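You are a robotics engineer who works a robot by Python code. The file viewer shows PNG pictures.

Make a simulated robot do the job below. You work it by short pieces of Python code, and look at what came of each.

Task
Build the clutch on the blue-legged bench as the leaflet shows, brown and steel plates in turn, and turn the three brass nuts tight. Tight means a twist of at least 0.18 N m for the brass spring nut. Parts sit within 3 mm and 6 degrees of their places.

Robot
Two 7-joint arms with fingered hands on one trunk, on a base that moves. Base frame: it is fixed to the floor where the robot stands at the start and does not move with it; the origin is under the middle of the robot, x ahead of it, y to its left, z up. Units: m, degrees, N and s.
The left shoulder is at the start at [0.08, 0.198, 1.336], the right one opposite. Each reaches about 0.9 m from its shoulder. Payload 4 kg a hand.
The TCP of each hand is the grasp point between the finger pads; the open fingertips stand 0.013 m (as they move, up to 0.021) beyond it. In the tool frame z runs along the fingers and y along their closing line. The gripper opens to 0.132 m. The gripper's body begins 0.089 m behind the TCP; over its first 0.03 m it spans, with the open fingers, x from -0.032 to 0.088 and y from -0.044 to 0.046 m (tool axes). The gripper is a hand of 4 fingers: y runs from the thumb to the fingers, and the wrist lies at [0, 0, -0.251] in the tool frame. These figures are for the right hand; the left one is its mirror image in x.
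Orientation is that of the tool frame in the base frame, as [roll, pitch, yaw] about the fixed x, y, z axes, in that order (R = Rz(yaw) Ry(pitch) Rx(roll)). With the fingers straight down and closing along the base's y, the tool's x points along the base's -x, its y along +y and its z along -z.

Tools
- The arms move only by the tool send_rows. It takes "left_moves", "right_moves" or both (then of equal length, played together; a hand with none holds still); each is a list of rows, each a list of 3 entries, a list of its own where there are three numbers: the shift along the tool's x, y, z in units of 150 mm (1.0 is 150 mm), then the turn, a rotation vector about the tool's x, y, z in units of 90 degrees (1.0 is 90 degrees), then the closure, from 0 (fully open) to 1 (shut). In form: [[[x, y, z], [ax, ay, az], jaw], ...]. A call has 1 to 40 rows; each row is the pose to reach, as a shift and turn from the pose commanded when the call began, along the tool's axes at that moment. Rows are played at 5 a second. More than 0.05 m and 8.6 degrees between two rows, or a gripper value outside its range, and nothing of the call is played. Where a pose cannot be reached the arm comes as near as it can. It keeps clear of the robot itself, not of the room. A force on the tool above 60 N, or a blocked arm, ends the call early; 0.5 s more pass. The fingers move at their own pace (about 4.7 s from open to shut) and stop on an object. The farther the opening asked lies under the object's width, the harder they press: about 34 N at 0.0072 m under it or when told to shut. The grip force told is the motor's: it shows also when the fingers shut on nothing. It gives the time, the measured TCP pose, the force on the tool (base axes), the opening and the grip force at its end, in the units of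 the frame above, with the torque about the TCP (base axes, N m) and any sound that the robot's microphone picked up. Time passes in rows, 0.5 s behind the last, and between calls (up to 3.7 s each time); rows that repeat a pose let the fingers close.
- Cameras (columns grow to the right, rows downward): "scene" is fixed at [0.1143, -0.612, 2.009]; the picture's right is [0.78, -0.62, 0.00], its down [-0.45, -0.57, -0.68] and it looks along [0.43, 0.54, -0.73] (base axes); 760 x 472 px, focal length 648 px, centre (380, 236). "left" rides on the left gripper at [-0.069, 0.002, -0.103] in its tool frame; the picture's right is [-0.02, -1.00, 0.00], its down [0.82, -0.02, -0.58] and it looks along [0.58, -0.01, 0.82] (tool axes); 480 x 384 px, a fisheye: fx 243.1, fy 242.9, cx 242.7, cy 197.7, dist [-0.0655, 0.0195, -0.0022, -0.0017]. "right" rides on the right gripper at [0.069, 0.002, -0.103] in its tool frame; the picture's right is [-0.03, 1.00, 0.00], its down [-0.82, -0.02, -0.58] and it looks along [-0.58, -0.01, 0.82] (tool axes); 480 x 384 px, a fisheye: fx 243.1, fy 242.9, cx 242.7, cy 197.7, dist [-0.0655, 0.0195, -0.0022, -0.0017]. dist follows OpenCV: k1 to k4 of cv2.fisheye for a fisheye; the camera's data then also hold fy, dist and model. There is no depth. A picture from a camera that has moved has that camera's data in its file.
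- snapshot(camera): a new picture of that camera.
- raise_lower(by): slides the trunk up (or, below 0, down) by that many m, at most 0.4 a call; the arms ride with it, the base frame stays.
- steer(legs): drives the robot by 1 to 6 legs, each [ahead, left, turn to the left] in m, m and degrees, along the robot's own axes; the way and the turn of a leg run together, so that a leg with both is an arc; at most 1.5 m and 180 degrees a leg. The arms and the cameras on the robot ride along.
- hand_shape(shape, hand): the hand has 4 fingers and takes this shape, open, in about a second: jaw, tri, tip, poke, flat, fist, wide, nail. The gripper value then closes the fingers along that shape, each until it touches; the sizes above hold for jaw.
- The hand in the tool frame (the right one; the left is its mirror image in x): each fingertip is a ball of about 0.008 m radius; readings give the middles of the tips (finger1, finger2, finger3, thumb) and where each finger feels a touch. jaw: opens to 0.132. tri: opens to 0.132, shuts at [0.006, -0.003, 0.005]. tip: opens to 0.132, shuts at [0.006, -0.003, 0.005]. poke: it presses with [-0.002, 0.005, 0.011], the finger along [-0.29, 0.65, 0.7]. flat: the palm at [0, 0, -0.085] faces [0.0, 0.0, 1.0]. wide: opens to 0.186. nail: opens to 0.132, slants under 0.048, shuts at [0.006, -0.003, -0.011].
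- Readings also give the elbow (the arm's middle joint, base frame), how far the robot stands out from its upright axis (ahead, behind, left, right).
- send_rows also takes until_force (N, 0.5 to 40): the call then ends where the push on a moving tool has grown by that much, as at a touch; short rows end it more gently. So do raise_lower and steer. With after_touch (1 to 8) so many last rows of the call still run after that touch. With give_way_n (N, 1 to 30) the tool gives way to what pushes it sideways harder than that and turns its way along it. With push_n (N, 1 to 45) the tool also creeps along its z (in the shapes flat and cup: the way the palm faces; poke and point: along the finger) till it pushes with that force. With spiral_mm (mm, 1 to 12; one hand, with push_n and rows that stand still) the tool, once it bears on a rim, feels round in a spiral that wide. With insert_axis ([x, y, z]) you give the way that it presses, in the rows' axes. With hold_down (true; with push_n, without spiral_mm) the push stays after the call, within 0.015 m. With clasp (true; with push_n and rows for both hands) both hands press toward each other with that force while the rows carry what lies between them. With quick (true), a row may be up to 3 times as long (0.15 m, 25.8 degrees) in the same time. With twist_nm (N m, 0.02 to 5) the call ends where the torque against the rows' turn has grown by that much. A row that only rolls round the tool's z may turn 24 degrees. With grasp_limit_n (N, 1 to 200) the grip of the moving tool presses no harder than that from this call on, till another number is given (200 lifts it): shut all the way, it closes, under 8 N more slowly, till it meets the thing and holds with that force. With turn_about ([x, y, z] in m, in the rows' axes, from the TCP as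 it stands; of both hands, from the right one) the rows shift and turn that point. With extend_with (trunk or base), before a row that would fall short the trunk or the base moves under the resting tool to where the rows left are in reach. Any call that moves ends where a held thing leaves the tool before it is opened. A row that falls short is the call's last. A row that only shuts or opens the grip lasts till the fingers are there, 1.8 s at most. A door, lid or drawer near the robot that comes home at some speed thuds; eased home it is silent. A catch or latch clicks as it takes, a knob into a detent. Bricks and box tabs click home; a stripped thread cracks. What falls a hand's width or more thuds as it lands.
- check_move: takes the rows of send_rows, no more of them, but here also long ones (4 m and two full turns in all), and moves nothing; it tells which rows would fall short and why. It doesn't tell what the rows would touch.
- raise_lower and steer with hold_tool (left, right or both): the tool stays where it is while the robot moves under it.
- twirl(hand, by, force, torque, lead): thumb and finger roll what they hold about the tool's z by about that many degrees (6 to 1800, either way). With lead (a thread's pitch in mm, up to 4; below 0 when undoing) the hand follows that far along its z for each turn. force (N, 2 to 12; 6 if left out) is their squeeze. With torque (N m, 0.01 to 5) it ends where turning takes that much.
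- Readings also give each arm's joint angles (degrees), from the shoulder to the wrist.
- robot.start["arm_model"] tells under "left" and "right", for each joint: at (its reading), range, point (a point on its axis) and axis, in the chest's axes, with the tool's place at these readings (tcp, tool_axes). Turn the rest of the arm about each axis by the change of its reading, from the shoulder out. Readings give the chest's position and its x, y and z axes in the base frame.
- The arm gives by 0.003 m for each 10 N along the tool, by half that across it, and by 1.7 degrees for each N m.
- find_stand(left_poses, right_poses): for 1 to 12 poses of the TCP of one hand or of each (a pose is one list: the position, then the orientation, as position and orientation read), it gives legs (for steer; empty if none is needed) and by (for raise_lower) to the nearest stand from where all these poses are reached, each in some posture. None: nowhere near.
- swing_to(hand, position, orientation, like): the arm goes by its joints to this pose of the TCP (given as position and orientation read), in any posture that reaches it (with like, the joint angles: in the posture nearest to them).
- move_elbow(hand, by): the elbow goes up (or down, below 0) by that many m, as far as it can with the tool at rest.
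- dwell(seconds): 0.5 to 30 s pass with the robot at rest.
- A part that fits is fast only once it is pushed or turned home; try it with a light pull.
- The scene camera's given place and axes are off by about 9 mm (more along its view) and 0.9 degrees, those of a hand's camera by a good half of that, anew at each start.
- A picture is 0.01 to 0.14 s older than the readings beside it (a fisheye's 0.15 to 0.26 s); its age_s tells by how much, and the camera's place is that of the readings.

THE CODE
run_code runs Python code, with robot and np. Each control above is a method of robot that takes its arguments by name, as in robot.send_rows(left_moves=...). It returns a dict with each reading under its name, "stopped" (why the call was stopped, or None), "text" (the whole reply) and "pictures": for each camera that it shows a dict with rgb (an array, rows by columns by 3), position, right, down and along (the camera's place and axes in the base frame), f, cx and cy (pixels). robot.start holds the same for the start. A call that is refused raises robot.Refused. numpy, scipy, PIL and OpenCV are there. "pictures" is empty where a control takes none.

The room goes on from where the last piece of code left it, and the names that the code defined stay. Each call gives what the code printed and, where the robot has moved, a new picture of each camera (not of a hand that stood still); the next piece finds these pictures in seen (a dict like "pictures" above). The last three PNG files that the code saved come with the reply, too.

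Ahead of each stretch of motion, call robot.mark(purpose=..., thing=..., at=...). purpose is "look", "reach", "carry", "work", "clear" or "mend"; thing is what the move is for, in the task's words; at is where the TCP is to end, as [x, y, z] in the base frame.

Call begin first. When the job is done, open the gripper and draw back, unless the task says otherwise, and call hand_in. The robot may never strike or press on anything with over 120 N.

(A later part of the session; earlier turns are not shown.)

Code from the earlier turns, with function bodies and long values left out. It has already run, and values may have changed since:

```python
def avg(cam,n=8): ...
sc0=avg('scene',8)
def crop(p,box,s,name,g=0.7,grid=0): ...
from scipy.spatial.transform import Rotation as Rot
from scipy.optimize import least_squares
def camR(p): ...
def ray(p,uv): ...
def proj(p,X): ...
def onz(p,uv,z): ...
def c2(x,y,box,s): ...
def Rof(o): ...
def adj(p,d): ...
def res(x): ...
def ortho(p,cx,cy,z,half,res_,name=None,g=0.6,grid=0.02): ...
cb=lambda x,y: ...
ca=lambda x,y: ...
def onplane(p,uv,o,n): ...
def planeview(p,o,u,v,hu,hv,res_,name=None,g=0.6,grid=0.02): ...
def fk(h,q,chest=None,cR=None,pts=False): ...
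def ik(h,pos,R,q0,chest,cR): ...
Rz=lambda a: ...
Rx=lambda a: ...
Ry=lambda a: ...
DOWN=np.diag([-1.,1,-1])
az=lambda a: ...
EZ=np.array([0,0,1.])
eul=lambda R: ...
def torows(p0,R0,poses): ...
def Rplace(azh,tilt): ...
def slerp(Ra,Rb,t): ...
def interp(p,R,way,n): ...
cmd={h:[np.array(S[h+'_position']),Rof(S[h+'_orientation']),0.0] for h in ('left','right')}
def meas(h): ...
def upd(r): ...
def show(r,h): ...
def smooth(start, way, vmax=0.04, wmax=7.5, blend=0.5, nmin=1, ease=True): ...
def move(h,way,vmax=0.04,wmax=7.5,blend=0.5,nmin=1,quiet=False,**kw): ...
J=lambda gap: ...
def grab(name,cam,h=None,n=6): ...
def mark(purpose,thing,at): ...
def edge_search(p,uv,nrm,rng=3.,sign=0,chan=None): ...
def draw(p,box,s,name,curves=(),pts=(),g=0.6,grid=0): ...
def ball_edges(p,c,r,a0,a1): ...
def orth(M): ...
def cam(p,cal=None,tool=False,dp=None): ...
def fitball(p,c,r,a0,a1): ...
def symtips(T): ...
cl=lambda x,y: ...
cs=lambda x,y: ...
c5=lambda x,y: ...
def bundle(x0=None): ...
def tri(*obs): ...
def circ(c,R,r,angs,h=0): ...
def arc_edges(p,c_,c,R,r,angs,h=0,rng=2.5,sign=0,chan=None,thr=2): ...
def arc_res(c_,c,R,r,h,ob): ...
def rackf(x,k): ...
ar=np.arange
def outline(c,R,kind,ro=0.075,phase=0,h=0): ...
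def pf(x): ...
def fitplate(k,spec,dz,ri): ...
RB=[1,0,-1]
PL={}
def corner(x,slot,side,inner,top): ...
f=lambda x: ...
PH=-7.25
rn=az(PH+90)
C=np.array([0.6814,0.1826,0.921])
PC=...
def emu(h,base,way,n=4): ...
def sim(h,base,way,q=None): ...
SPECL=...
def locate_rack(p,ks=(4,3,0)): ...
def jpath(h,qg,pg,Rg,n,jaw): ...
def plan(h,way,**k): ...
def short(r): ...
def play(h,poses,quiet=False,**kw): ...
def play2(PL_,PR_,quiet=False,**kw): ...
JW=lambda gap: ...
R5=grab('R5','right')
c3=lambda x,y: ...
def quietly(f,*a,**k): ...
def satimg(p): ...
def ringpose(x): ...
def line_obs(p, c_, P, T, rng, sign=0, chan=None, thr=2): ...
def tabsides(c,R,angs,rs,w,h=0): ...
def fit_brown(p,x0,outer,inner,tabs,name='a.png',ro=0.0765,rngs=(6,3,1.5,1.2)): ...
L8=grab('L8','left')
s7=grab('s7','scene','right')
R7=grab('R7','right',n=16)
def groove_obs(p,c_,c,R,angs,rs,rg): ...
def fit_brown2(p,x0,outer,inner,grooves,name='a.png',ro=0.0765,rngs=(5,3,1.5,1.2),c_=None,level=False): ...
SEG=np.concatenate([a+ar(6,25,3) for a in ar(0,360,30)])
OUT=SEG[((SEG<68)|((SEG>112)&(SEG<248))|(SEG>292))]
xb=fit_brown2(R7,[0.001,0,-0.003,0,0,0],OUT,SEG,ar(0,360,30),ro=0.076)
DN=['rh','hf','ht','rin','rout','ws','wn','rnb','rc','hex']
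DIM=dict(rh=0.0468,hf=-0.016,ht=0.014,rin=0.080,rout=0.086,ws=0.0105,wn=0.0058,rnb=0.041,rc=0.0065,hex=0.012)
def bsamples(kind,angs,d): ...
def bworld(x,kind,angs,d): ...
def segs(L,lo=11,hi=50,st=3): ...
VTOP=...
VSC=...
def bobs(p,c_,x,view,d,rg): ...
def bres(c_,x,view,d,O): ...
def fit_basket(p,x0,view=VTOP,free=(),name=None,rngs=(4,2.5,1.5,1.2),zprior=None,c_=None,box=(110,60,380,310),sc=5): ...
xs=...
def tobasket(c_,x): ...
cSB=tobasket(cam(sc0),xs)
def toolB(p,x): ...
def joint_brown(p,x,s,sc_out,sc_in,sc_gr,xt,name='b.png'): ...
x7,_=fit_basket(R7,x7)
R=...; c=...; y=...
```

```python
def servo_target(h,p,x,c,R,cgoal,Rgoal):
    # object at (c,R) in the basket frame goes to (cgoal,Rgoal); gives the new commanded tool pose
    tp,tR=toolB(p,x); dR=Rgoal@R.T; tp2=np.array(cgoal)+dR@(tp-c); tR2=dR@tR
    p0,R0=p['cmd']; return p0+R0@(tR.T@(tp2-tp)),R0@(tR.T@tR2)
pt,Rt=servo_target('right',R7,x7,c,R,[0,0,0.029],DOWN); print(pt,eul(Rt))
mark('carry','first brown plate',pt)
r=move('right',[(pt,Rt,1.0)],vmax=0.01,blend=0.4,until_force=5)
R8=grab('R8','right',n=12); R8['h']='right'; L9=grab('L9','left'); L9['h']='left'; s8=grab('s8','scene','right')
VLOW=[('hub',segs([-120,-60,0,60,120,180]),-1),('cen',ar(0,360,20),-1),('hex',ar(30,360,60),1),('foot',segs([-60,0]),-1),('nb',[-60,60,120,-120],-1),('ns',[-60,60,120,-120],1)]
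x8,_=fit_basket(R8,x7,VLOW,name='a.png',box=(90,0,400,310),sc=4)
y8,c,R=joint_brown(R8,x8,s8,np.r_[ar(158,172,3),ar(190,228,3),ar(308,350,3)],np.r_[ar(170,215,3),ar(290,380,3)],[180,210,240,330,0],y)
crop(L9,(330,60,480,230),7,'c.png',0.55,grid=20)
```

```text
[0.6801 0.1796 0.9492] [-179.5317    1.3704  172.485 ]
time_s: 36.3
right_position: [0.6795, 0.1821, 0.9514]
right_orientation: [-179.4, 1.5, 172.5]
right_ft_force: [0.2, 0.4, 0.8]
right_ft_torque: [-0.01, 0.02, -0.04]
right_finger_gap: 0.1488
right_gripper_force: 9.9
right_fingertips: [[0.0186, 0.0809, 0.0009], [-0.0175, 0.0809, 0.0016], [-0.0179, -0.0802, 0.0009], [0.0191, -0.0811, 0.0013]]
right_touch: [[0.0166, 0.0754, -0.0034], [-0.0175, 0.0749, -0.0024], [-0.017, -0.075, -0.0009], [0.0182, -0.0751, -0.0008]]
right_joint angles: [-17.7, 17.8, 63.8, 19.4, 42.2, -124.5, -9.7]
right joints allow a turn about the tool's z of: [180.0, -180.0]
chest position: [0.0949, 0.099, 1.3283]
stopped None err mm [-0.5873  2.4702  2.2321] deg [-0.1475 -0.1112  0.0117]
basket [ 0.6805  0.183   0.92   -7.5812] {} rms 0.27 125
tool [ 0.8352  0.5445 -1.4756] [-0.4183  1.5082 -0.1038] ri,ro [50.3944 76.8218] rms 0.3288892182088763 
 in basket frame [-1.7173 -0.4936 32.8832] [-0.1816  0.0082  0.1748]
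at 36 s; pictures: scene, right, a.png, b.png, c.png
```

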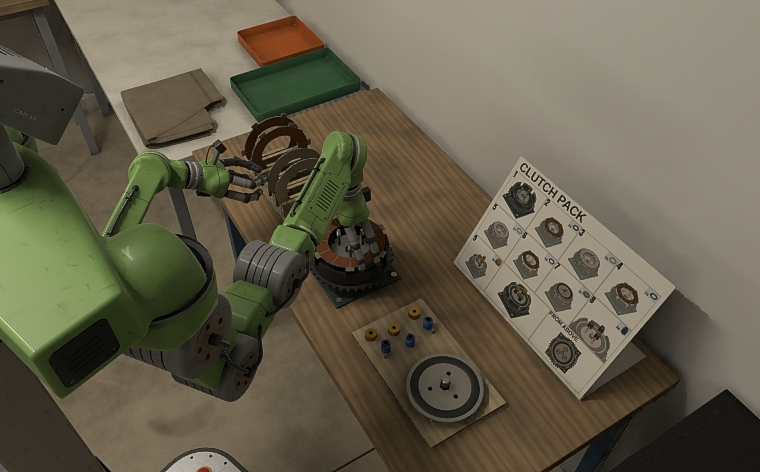

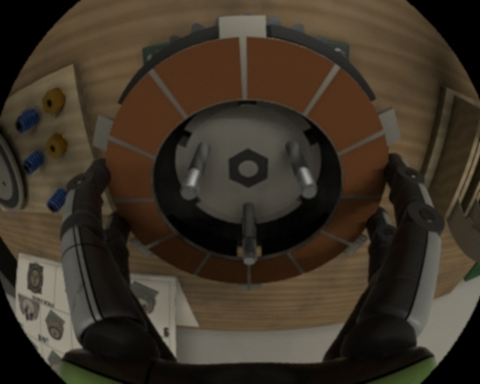

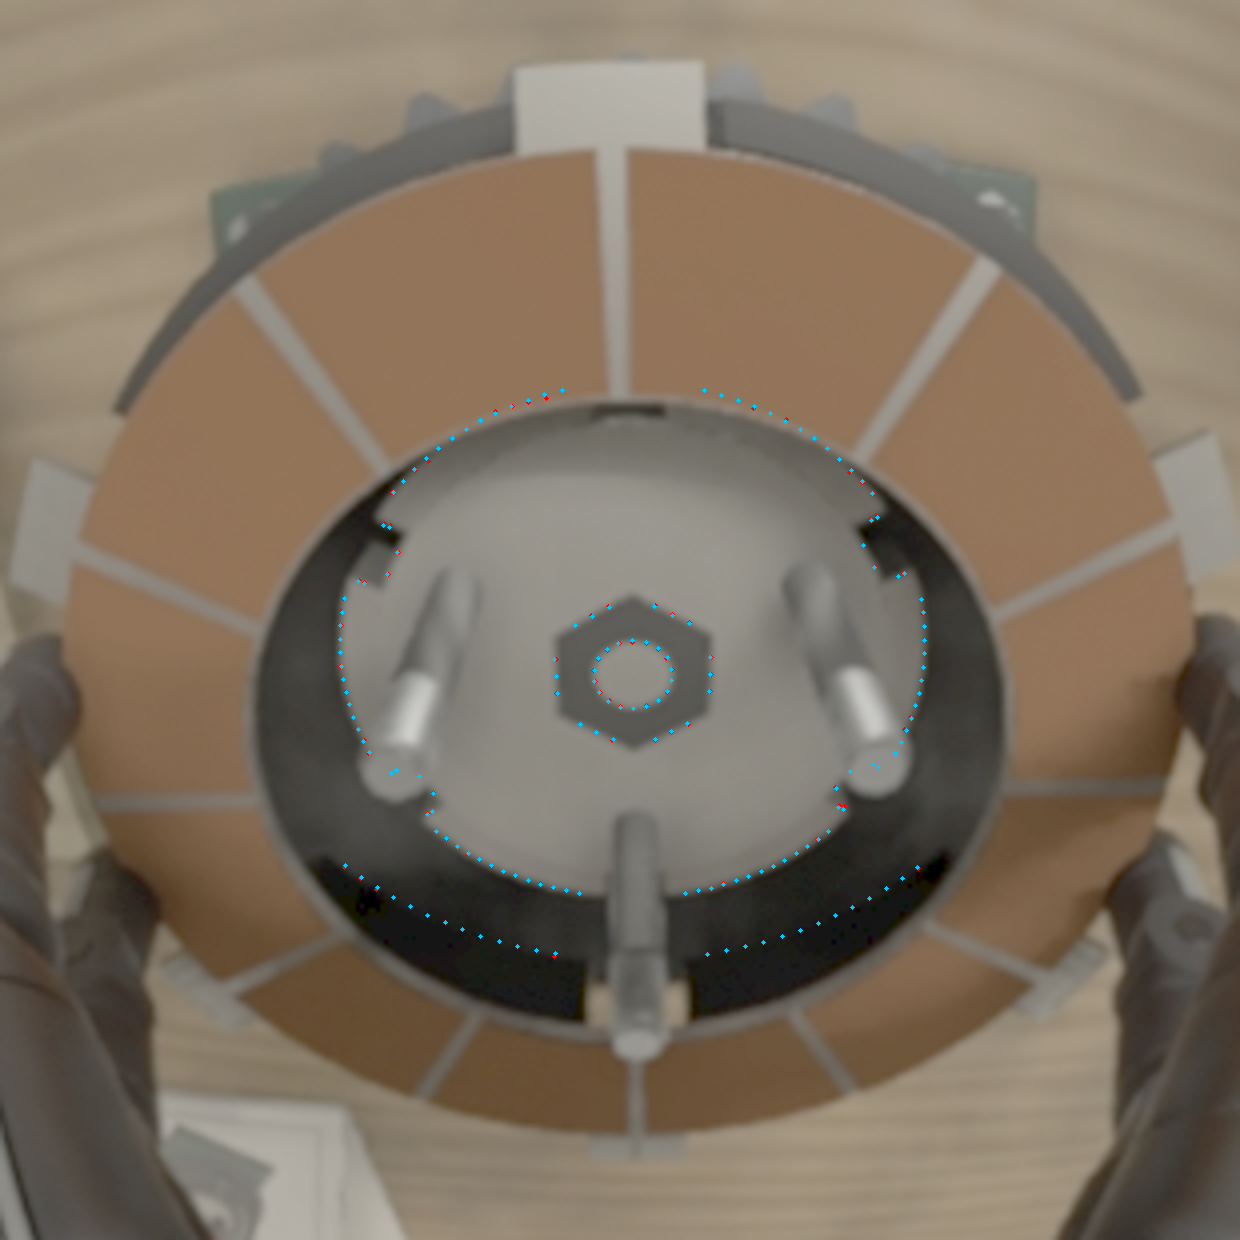

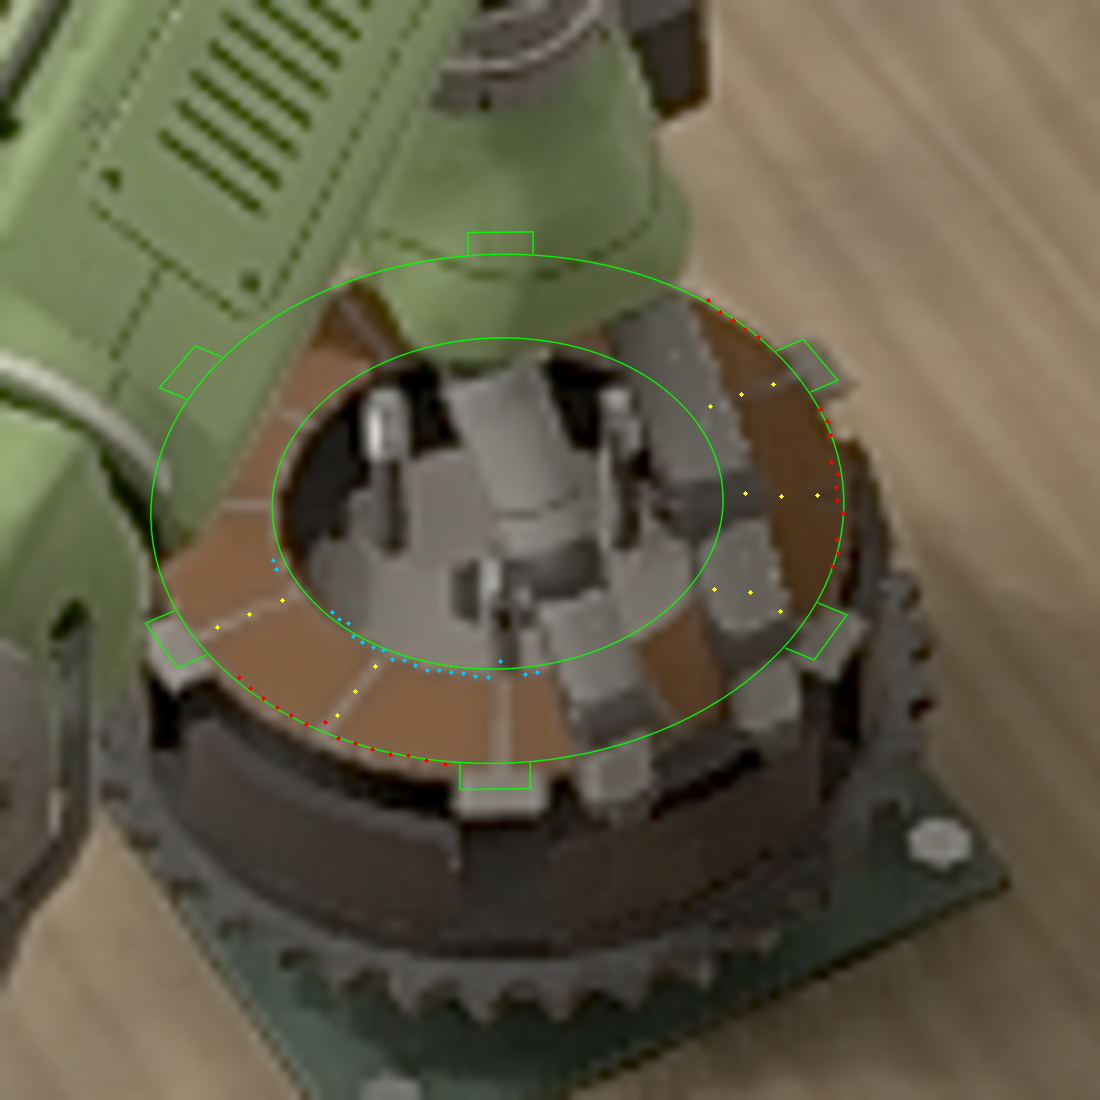

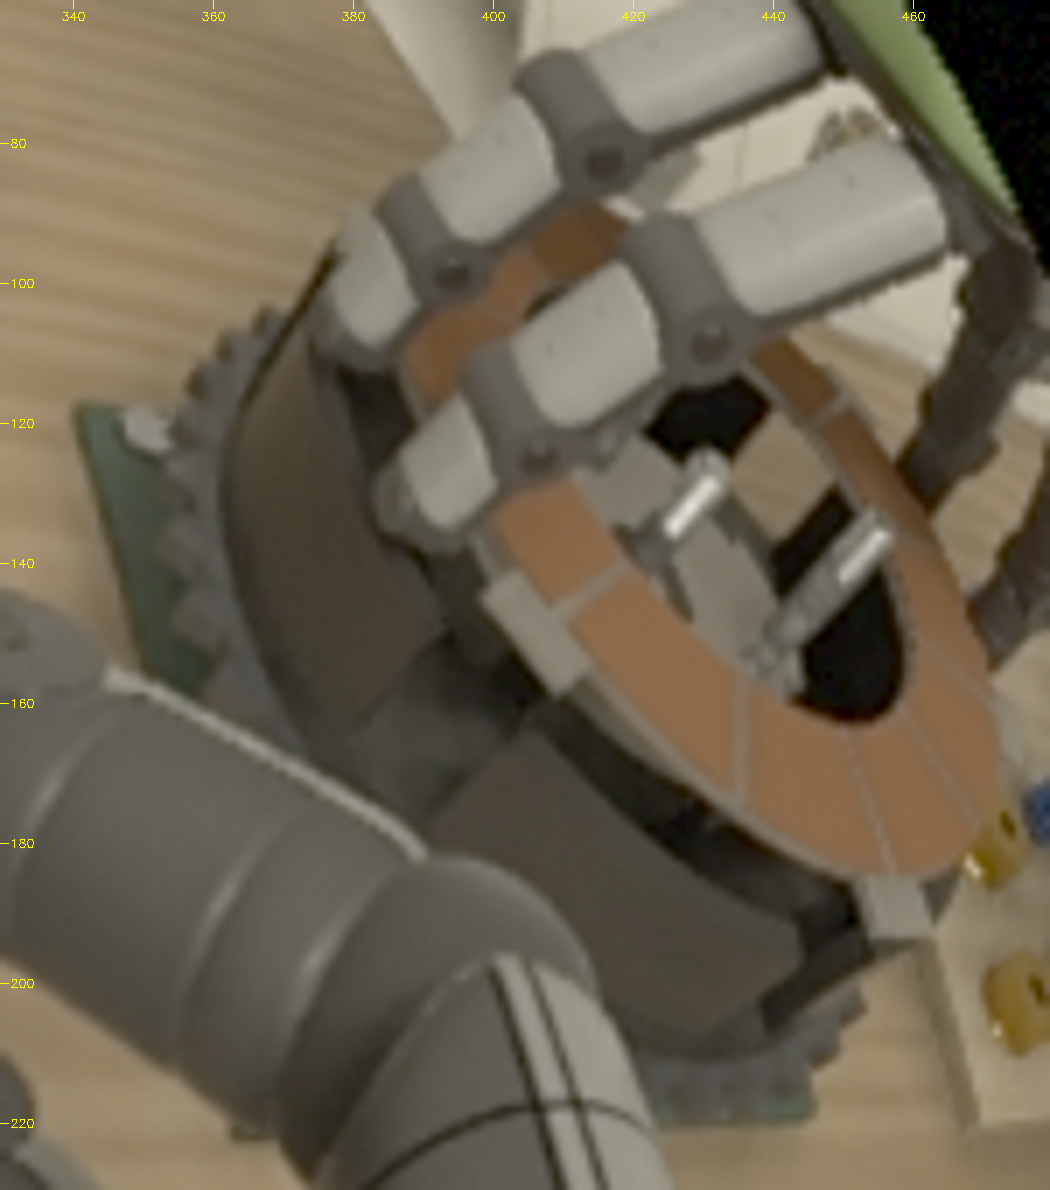

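```python
VLOW=[('hub',np.r_[segs([-60,0]),ar(74,110,3),-ar(74,110,3),ar(130,140,3),-ar(130,140,3)],-1),('cen',ar(0,360,20),-1),('hex',ar(30,360,60),1),('nb',[120,-120],-1),('ns',[120,-120],1),('tout',np.r_[ar(129,138,2),-ar(129,138,2),160,161,-160,-161,168,-168,169,-169],1)]
x8,_=fit_basket(R8,x7,VLOW,name='a.png',box=(90,0,400,310),sc=4)
x8b,_=fit_basket(R8,x7,VLOW,free=('rh',))
xb=fit_brown2(R8,[0.0,0,-0.001,0,0.025,0],OUT,SEG,ar(0,360,30),ro=0.0773,name=None)
def inB(p,x,xt):
    tp,tR=toolB(p,x); c,R=ringpose(xt); c,R=tp+tR@c,tR@R; print('in basket',c*1e3,Rot.from_matrix(R@DOWN).as_rotvec(degrees=True),'tcp',tp*1e3); return c,R
inB(R7,x7,xb); c,R=inB(R8,x8,xb); inB(R8,x8b,xb)
VL=[('hub',np.r_[ar(72,110,4),ar(130,170,4),ar(190,220,4),ar(20,50,4)],-1),('tin',np.r_[ar(72,110,4),ar(130,170,4)],1),('tout',np.r_[ar(72,110,4),ar(130,170,4)],-1),('hex',[90,150,210],1),('ns',[120,180],1)]
xl,_=fit_basket(L8,np.r_[C,-7.5],VL,name='b.png',box=(330,60,480,230),sc=7,rngs=(2,1.5,1))
cLB=tobasket(cam(L8),xl)
def outline(c,R,kind,ro=0.0773,phase=0,h=0):
    L=[circ(c,R,ro,ar(0,361,3),h),circ(c,R,0.0507 if kind=='b' else 0.048,ar(0,361,3),h)]
    for a in ar(0,360,60)+phase:
        e=circ(0*c,R,1,a)[0]; t=circ(0*c,R,1,a+90)[0]
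        r0_,r1_,w=(ro,0.087,0.0088) if kind=='b' else (0.048,0.043,0.004)
        L.append(np.array([c+e*r0_-t*w,c+e*r1_-t*w,c+e*r1_+t*w,c+e*r0_+t*w])+h*R[:,2])
    return L
_=draw(L9,(360,80,480,220),9,'c.png',curves=[proj(cLB,q) for q in outline(c,R,'b')])
```

```text
basket [ 0.68    0.1831  0.9205 -7.5694] {} rms 0.31 120
basket [ 0.6799  0.1831  0.921  -7.5418] {'rh': np.float64(46.0)} rms 0.27 123
face centre mm [ 0.3708  0.5586 -0.9455] rot deg [-0.3895  1.5782 -0.1119] ri [50.7033] rms 0.31947042273043774
in basket [ 0.7012  3.1533 72.2215] [0.3896 1.4782 0.2201] tcp [ 1.0747  2.5953 71.2767]
in basket [-0.802  -0.5207 31.8593] [-0.2103  0.0782  0.1703] tcp [-0.406  -1.0887 30.9297]
in basket [-0.6142 -0.4952 31.3453] [-0.2102  0.0783  0.1426] tcp [-0.2185 -1.0634 30.4157]
basket [ 0.6806  0.1823  0.9199 -7.2481] {} rms 0.33 86
at 36 s; pictures: a.png, b.png, c.png
```

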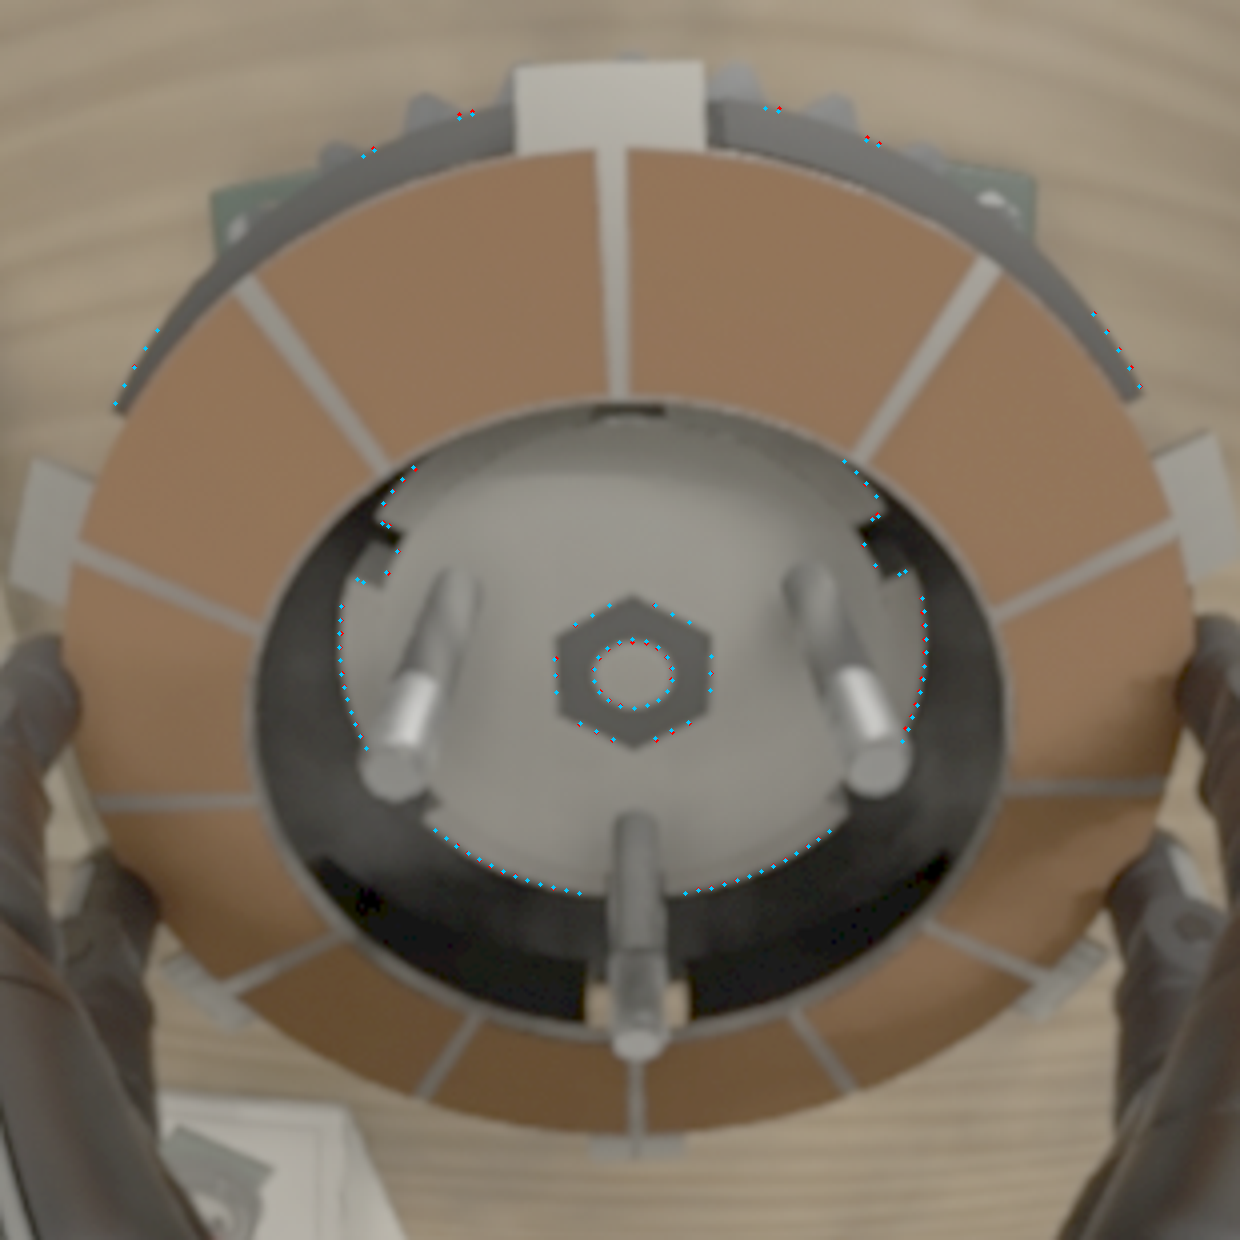

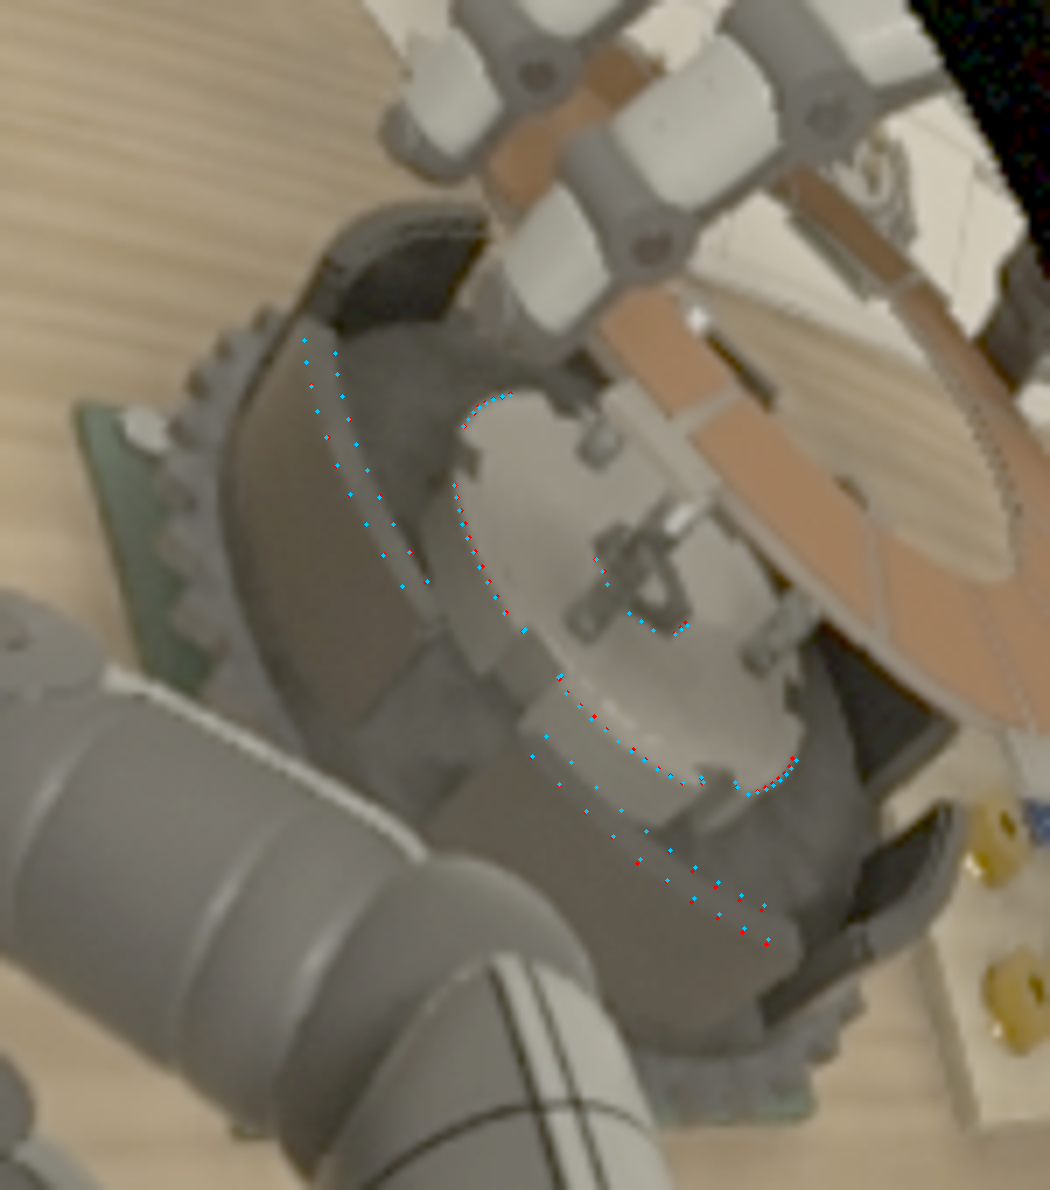

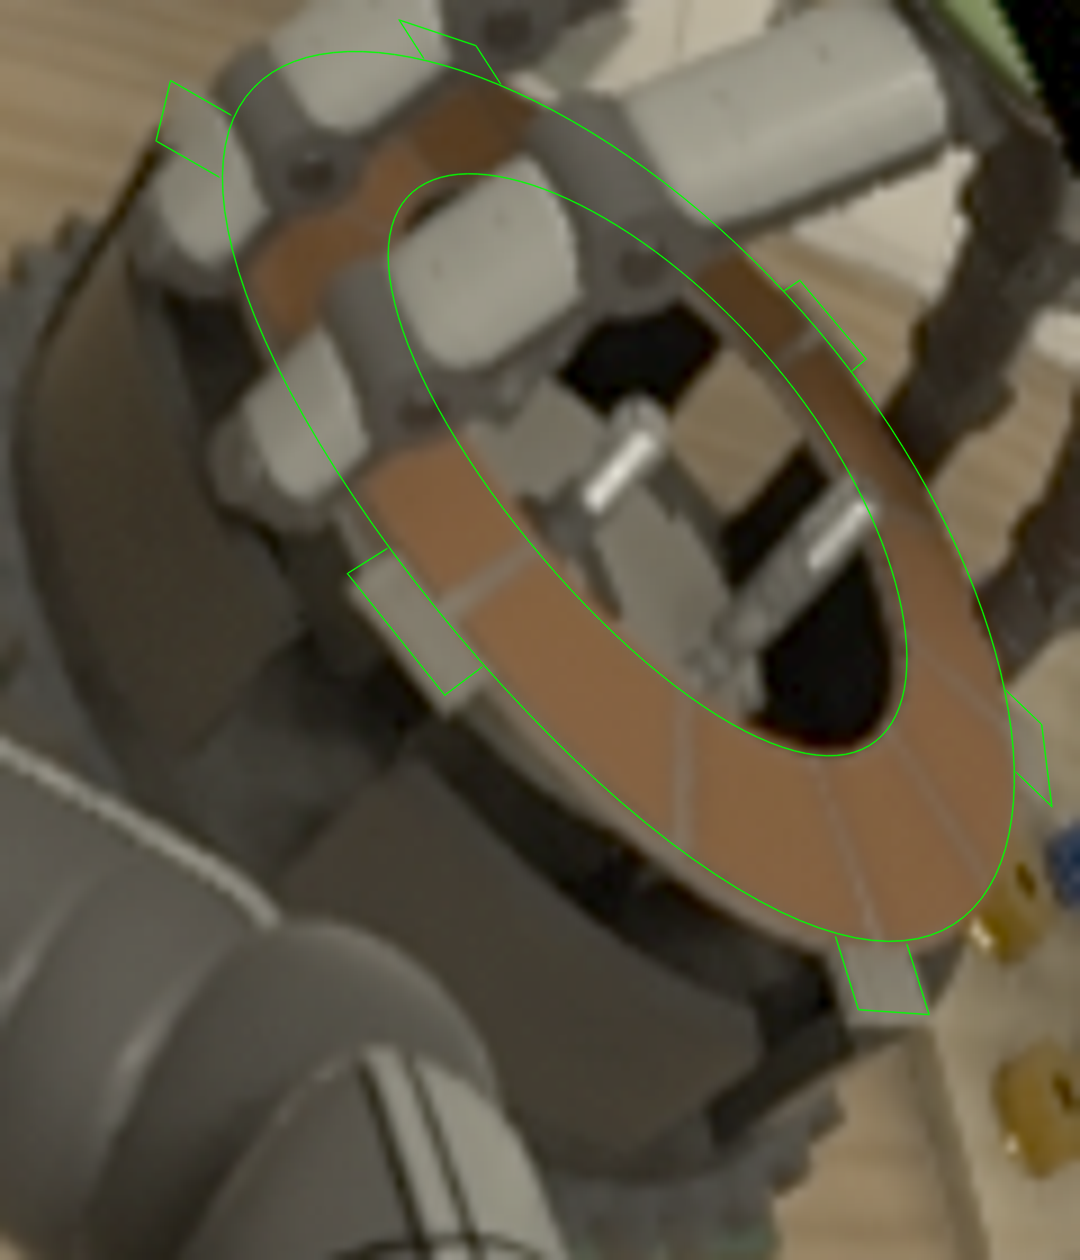

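```python
DIM['rh']=0.0461
x8,_=fit_basket(R8,x7,VLOW); c,R=inB(R8,x8,xb)
pt,Rt=servo_target('right',R8,x8,c,R,[0,0,0.0283],DOWN); print(pt-cmd['right'][0],eul(Rt))
r=play('right',[(pt,Rt,1.0)],until_force=5)
R9=grab('R9','right',n=12); R9['h']='right'
x9,_=fit_basket(R9,x7,VLOW); xb=fit_brown2(R9,xb[:6],OUT,SEG,ar(0,360,30),ro=0.0773,name=None); c,R=inB(R9,x9,xb)
```

```text
basket [ 0.6799  0.1831  0.9208 -7.5519] {} rms 0.27 123
in basket [-0.6629 -0.5088 31.4882] [-0.2103  0.0783  0.1527] tcp [-0.2671 -1.0769 30.5586]
[ 0.0007  0.0004 -0.0032] [-179.7418    1.4482  172.3264]
time_s: 36.9
right_position: [0.6804, 0.1812, 0.9467]
right_orientation: [-179.5, 1.3, 172.2]
right_ft_force: [1.0, -0.5, 0.0]
right_ft_torque: [0.0, 0.0, 0.01]
right_finger_gap: 0.1488
right_gripper_force: 10.0
right_fingertips: [[0.0186, 0.0809, 0.0009], [-0.0175, 0.0809, 0.0016], [-0.0179, -0.0802, 0.0009], [0.0191, -0.0811, 0.0013]]
right_touch: [[0.0166, 0.0751, -0.0033], [-0.0169, 0.0751, -0.0016], [-0.0172, -0.0751, 0.0], [0.0179, -0.0743, -0.001]]
right_joint angles: [-17.7, 18.0, 63.2, 19.3, 41.9, -123.9, -9.5]
right joints allow a turn about the tool's z of: [180.0, -180.0]
chest position: [0.095, 0.0991, 1.3283]
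stopped None err mm [-0.4053  1.1425  0.7222] deg [-0.2195  0.1794 -0.1322]
basket [ 0.68    0.1821  0.9194 -7.846 ] {} rms 0.28 122
face centre mm [ 0.345   0.6005 -0.9544] rot deg [-0.4004  1.597  -0.1003] ri [50.7272] rms 0.3263712794794685
in basket [ 0.1105 -0.2599 28.265 ] [-0.0993  0.2971  0.1382] tcp [ 0.4774 -0.8685 27.324 ]
at 37 s; pictures: scene, right
```

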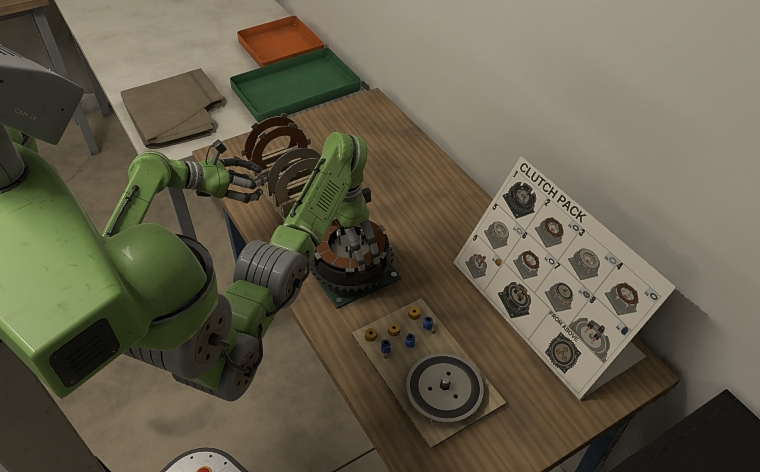

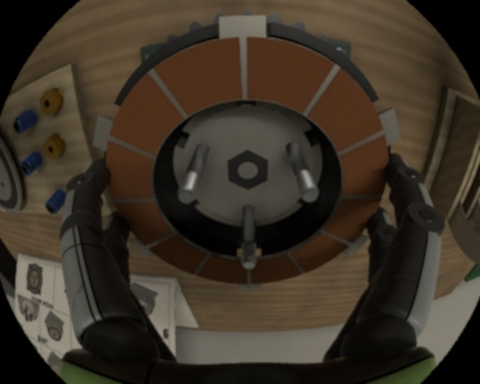

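```python
p0,R0,_=cmd['right']
mark('clear','first brown plate',p0)
r=play('right',[(p0,R0,JW(0.166))])
R10=grab('R10','right',n=12); R10['h']='right'; L10=grab('L10','left'); L10['h']='left'; s10=grab('s10','scene','right')
crop(R10,(60,0,440,330),3.5,'a.png',0.5);crop(L10,(330,60,480,230),7,'b.png',0.55);crop(s10,(300,190,410,300),9,'c.png',0.55)
```

```text
time_s: 38.3
right_position: [0.6802, 0.1811, 0.9471]
right_orientation: [-179.5, 1.4, 172.2]
right_ft_force: [0.4, -0.4, -0.3]
right_mean force: [-0.03, -0.15, -0.3]
right_ft_torque: [0.02, -0.04, -0.05]
right_finger_gap: 0.1658
right_gripper_force: 0.1
right_fingertips: [[0.018, 0.091, -0.0059], [-0.0182, 0.0913, -0.0059], [-0.0182, -0.0907, -0.004], [0.0193, -0.0908, -0.006]]
right_joint angles: [-17.7, 18.0, 63.3, 19.3, 41.9, -124.0, -9.5]
right joints allow a turn about the tool's z of: [180.0, -180.0]
chest position: [0.0949, 0.0991, 1.3283]
stopped None err mm [-0.6053  1.0425  1.1222] deg [-0.233   0.0803 -0.1324]
at 38 s; pictures: scene, right, a.png, b.png, c.png
```

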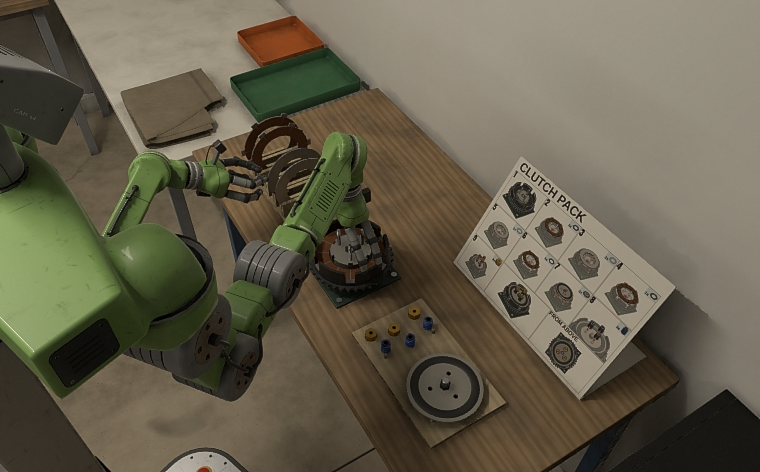

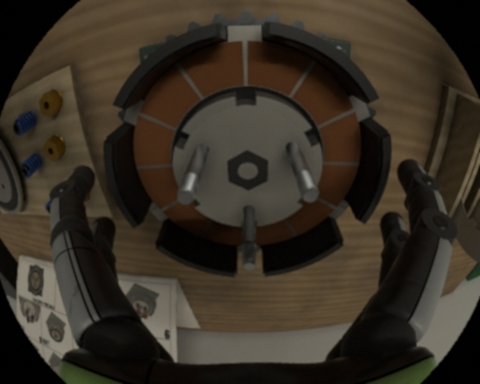

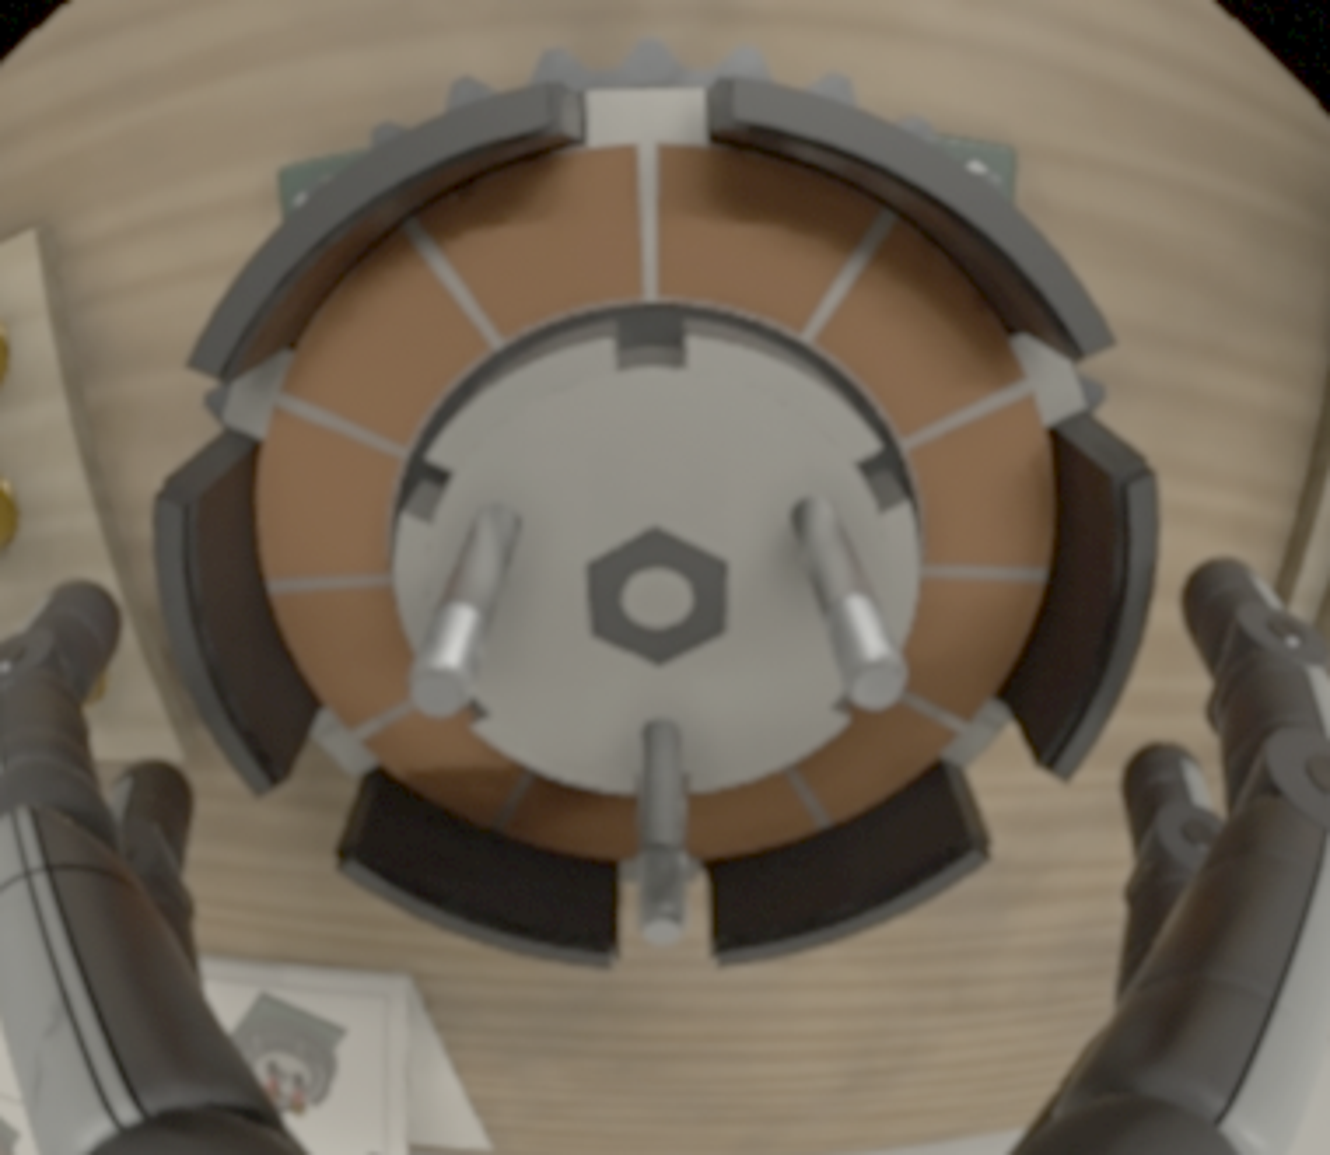

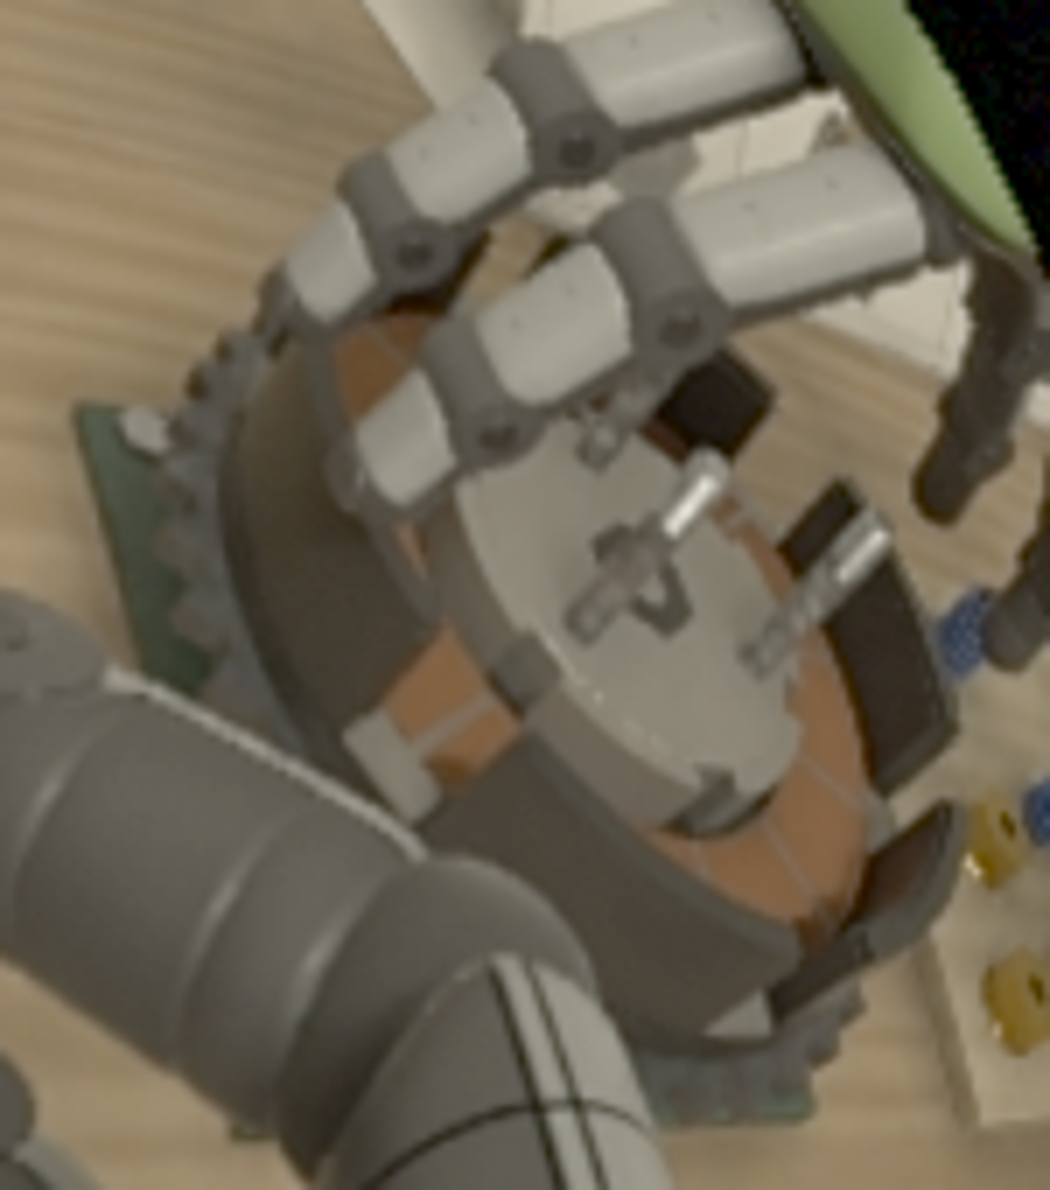

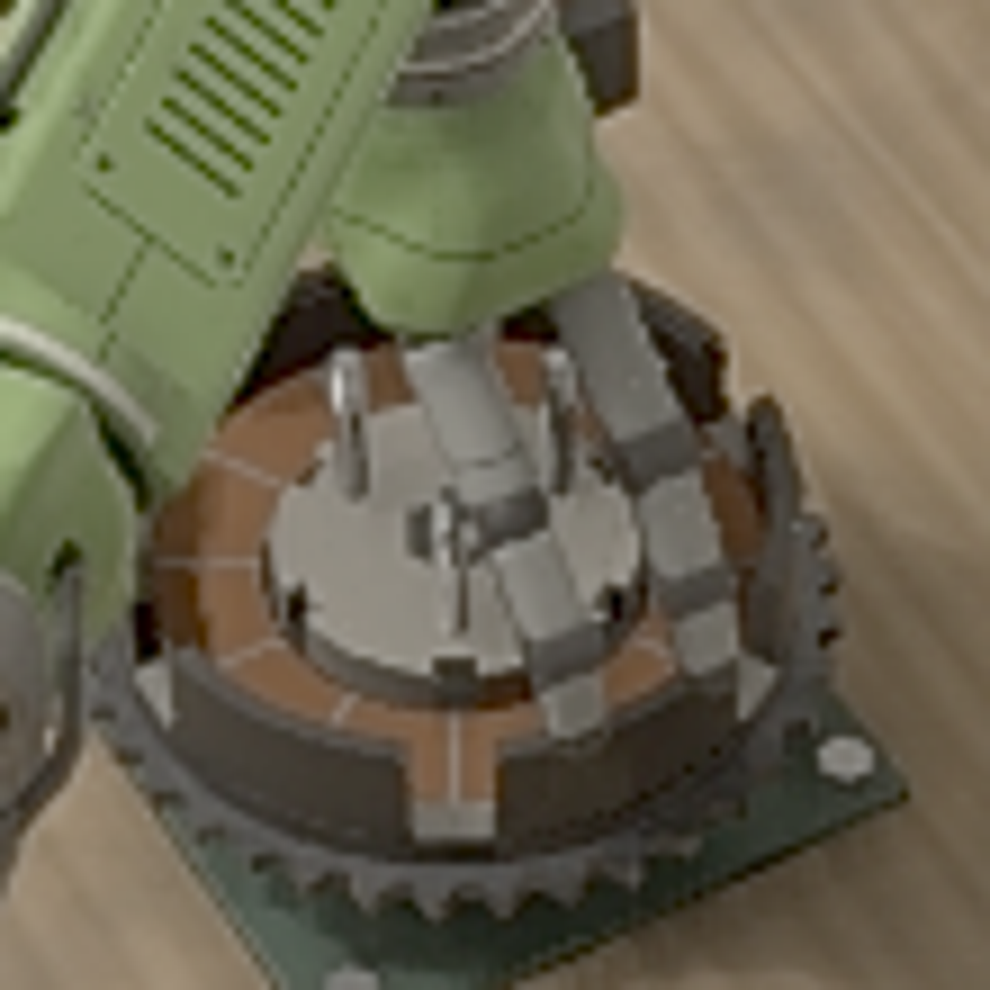

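```python
VFULL=[('hub',np.r_[segs([-60,0]),ar(74,110,3),-ar(74,110,3),segs([120,180])],-1),('cen',ar(0,360,20),-1),('hex',ar(30,360,60),1),('nb',[120,-120,180],-1),('ns',[120,-120,180],1),('tout',np.r_[ar(129,138,2),-ar(129,138,2),segs([-120,-60,0,60])],1),('tin',segs([-120,-60,0,60]),1),('slot',[0],-1)]
x10,d10=fit_basket(R10,x9,VFULL,name='a.png',box=(90,0,400,310),sc=4)
_=fit_basket(R10,x9,VFULL,free=('rh','ht','rin','ws','wn','rnb'))
def seated_brown(p,x,z):
    tp,tR=toolB(p,x); c0=tR.T@(np.array([0,0,z])-tp); rv=Rot.from_matrix(tR.T@DOWN).as_rotvec()
    xt=fit_brown2(p,np.r_[c0,rv],SEG,SEG[(SEG<60)|(SEG>300)],[0,30,60,90,150,210,270,300,330],ro=0.0773,name='b.png',rngs=(3,2,1.5)); return inB(p,x,xt)
_=seated_brown(R10,x10,-0.012)
PL[1]=PL[0].copy(); PL[1][:3]+=rn*0.0451; SPECL[1]=[(5,0.001,ar(10,70,3),1,RB),(5,-0.001,ar(70,140,4),1,RB)]
d=locate_rack(L10,(4,3,1)); print('true-cmd',(L10['tp']+d[:3]-cmd['left'][0])*1e3)
def edgeon(p,k,d):
    c_=cam(p,dp=d); _=draw(p,(170,10,330,230),5,'c.png',curves=[proj(c_,q) for q in outline(PC[k],pf(PL[k])[1],'s' if k<2 else 'b',0.0766)])
edgeon(L10,0,d)
```

```text
basket [ 0.6797  0.182   0.9204 -7.503 ] {} rms 0.28 250
basket [ 0.6794  0.1821  0.9211 -7.5308] {'rh': np.float64(45.92), 'ht': np.float64(15.82), 'rin': np.float64(79.95), 'ws': np.float64(10.11), 'wn': np.float64(5.25), 'rnb': np.float64(40.42)} rms 0.21 250
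face centre mm [ 0.6513  1.3104 37.5433] rot deg [-1.3564  0.0825 -0.2324] ri [51.0373] rms 0.5140960858553285
in basket [  0.8844   0.1448 -10.8394] [ 0.8503 -1.3214 -0.0544] tcp [ 0.6129 -0.8365 26.7187]
offset mm [ 1.8518  0.4577 -0.5998] deg [ 0.0209 -0.0025 -0.0114] 0.24676719451983628
true-cmd [-0.7145 -0.3024 -0.8972]
at 38 s; pictures: a.png, b.png, c.png
```

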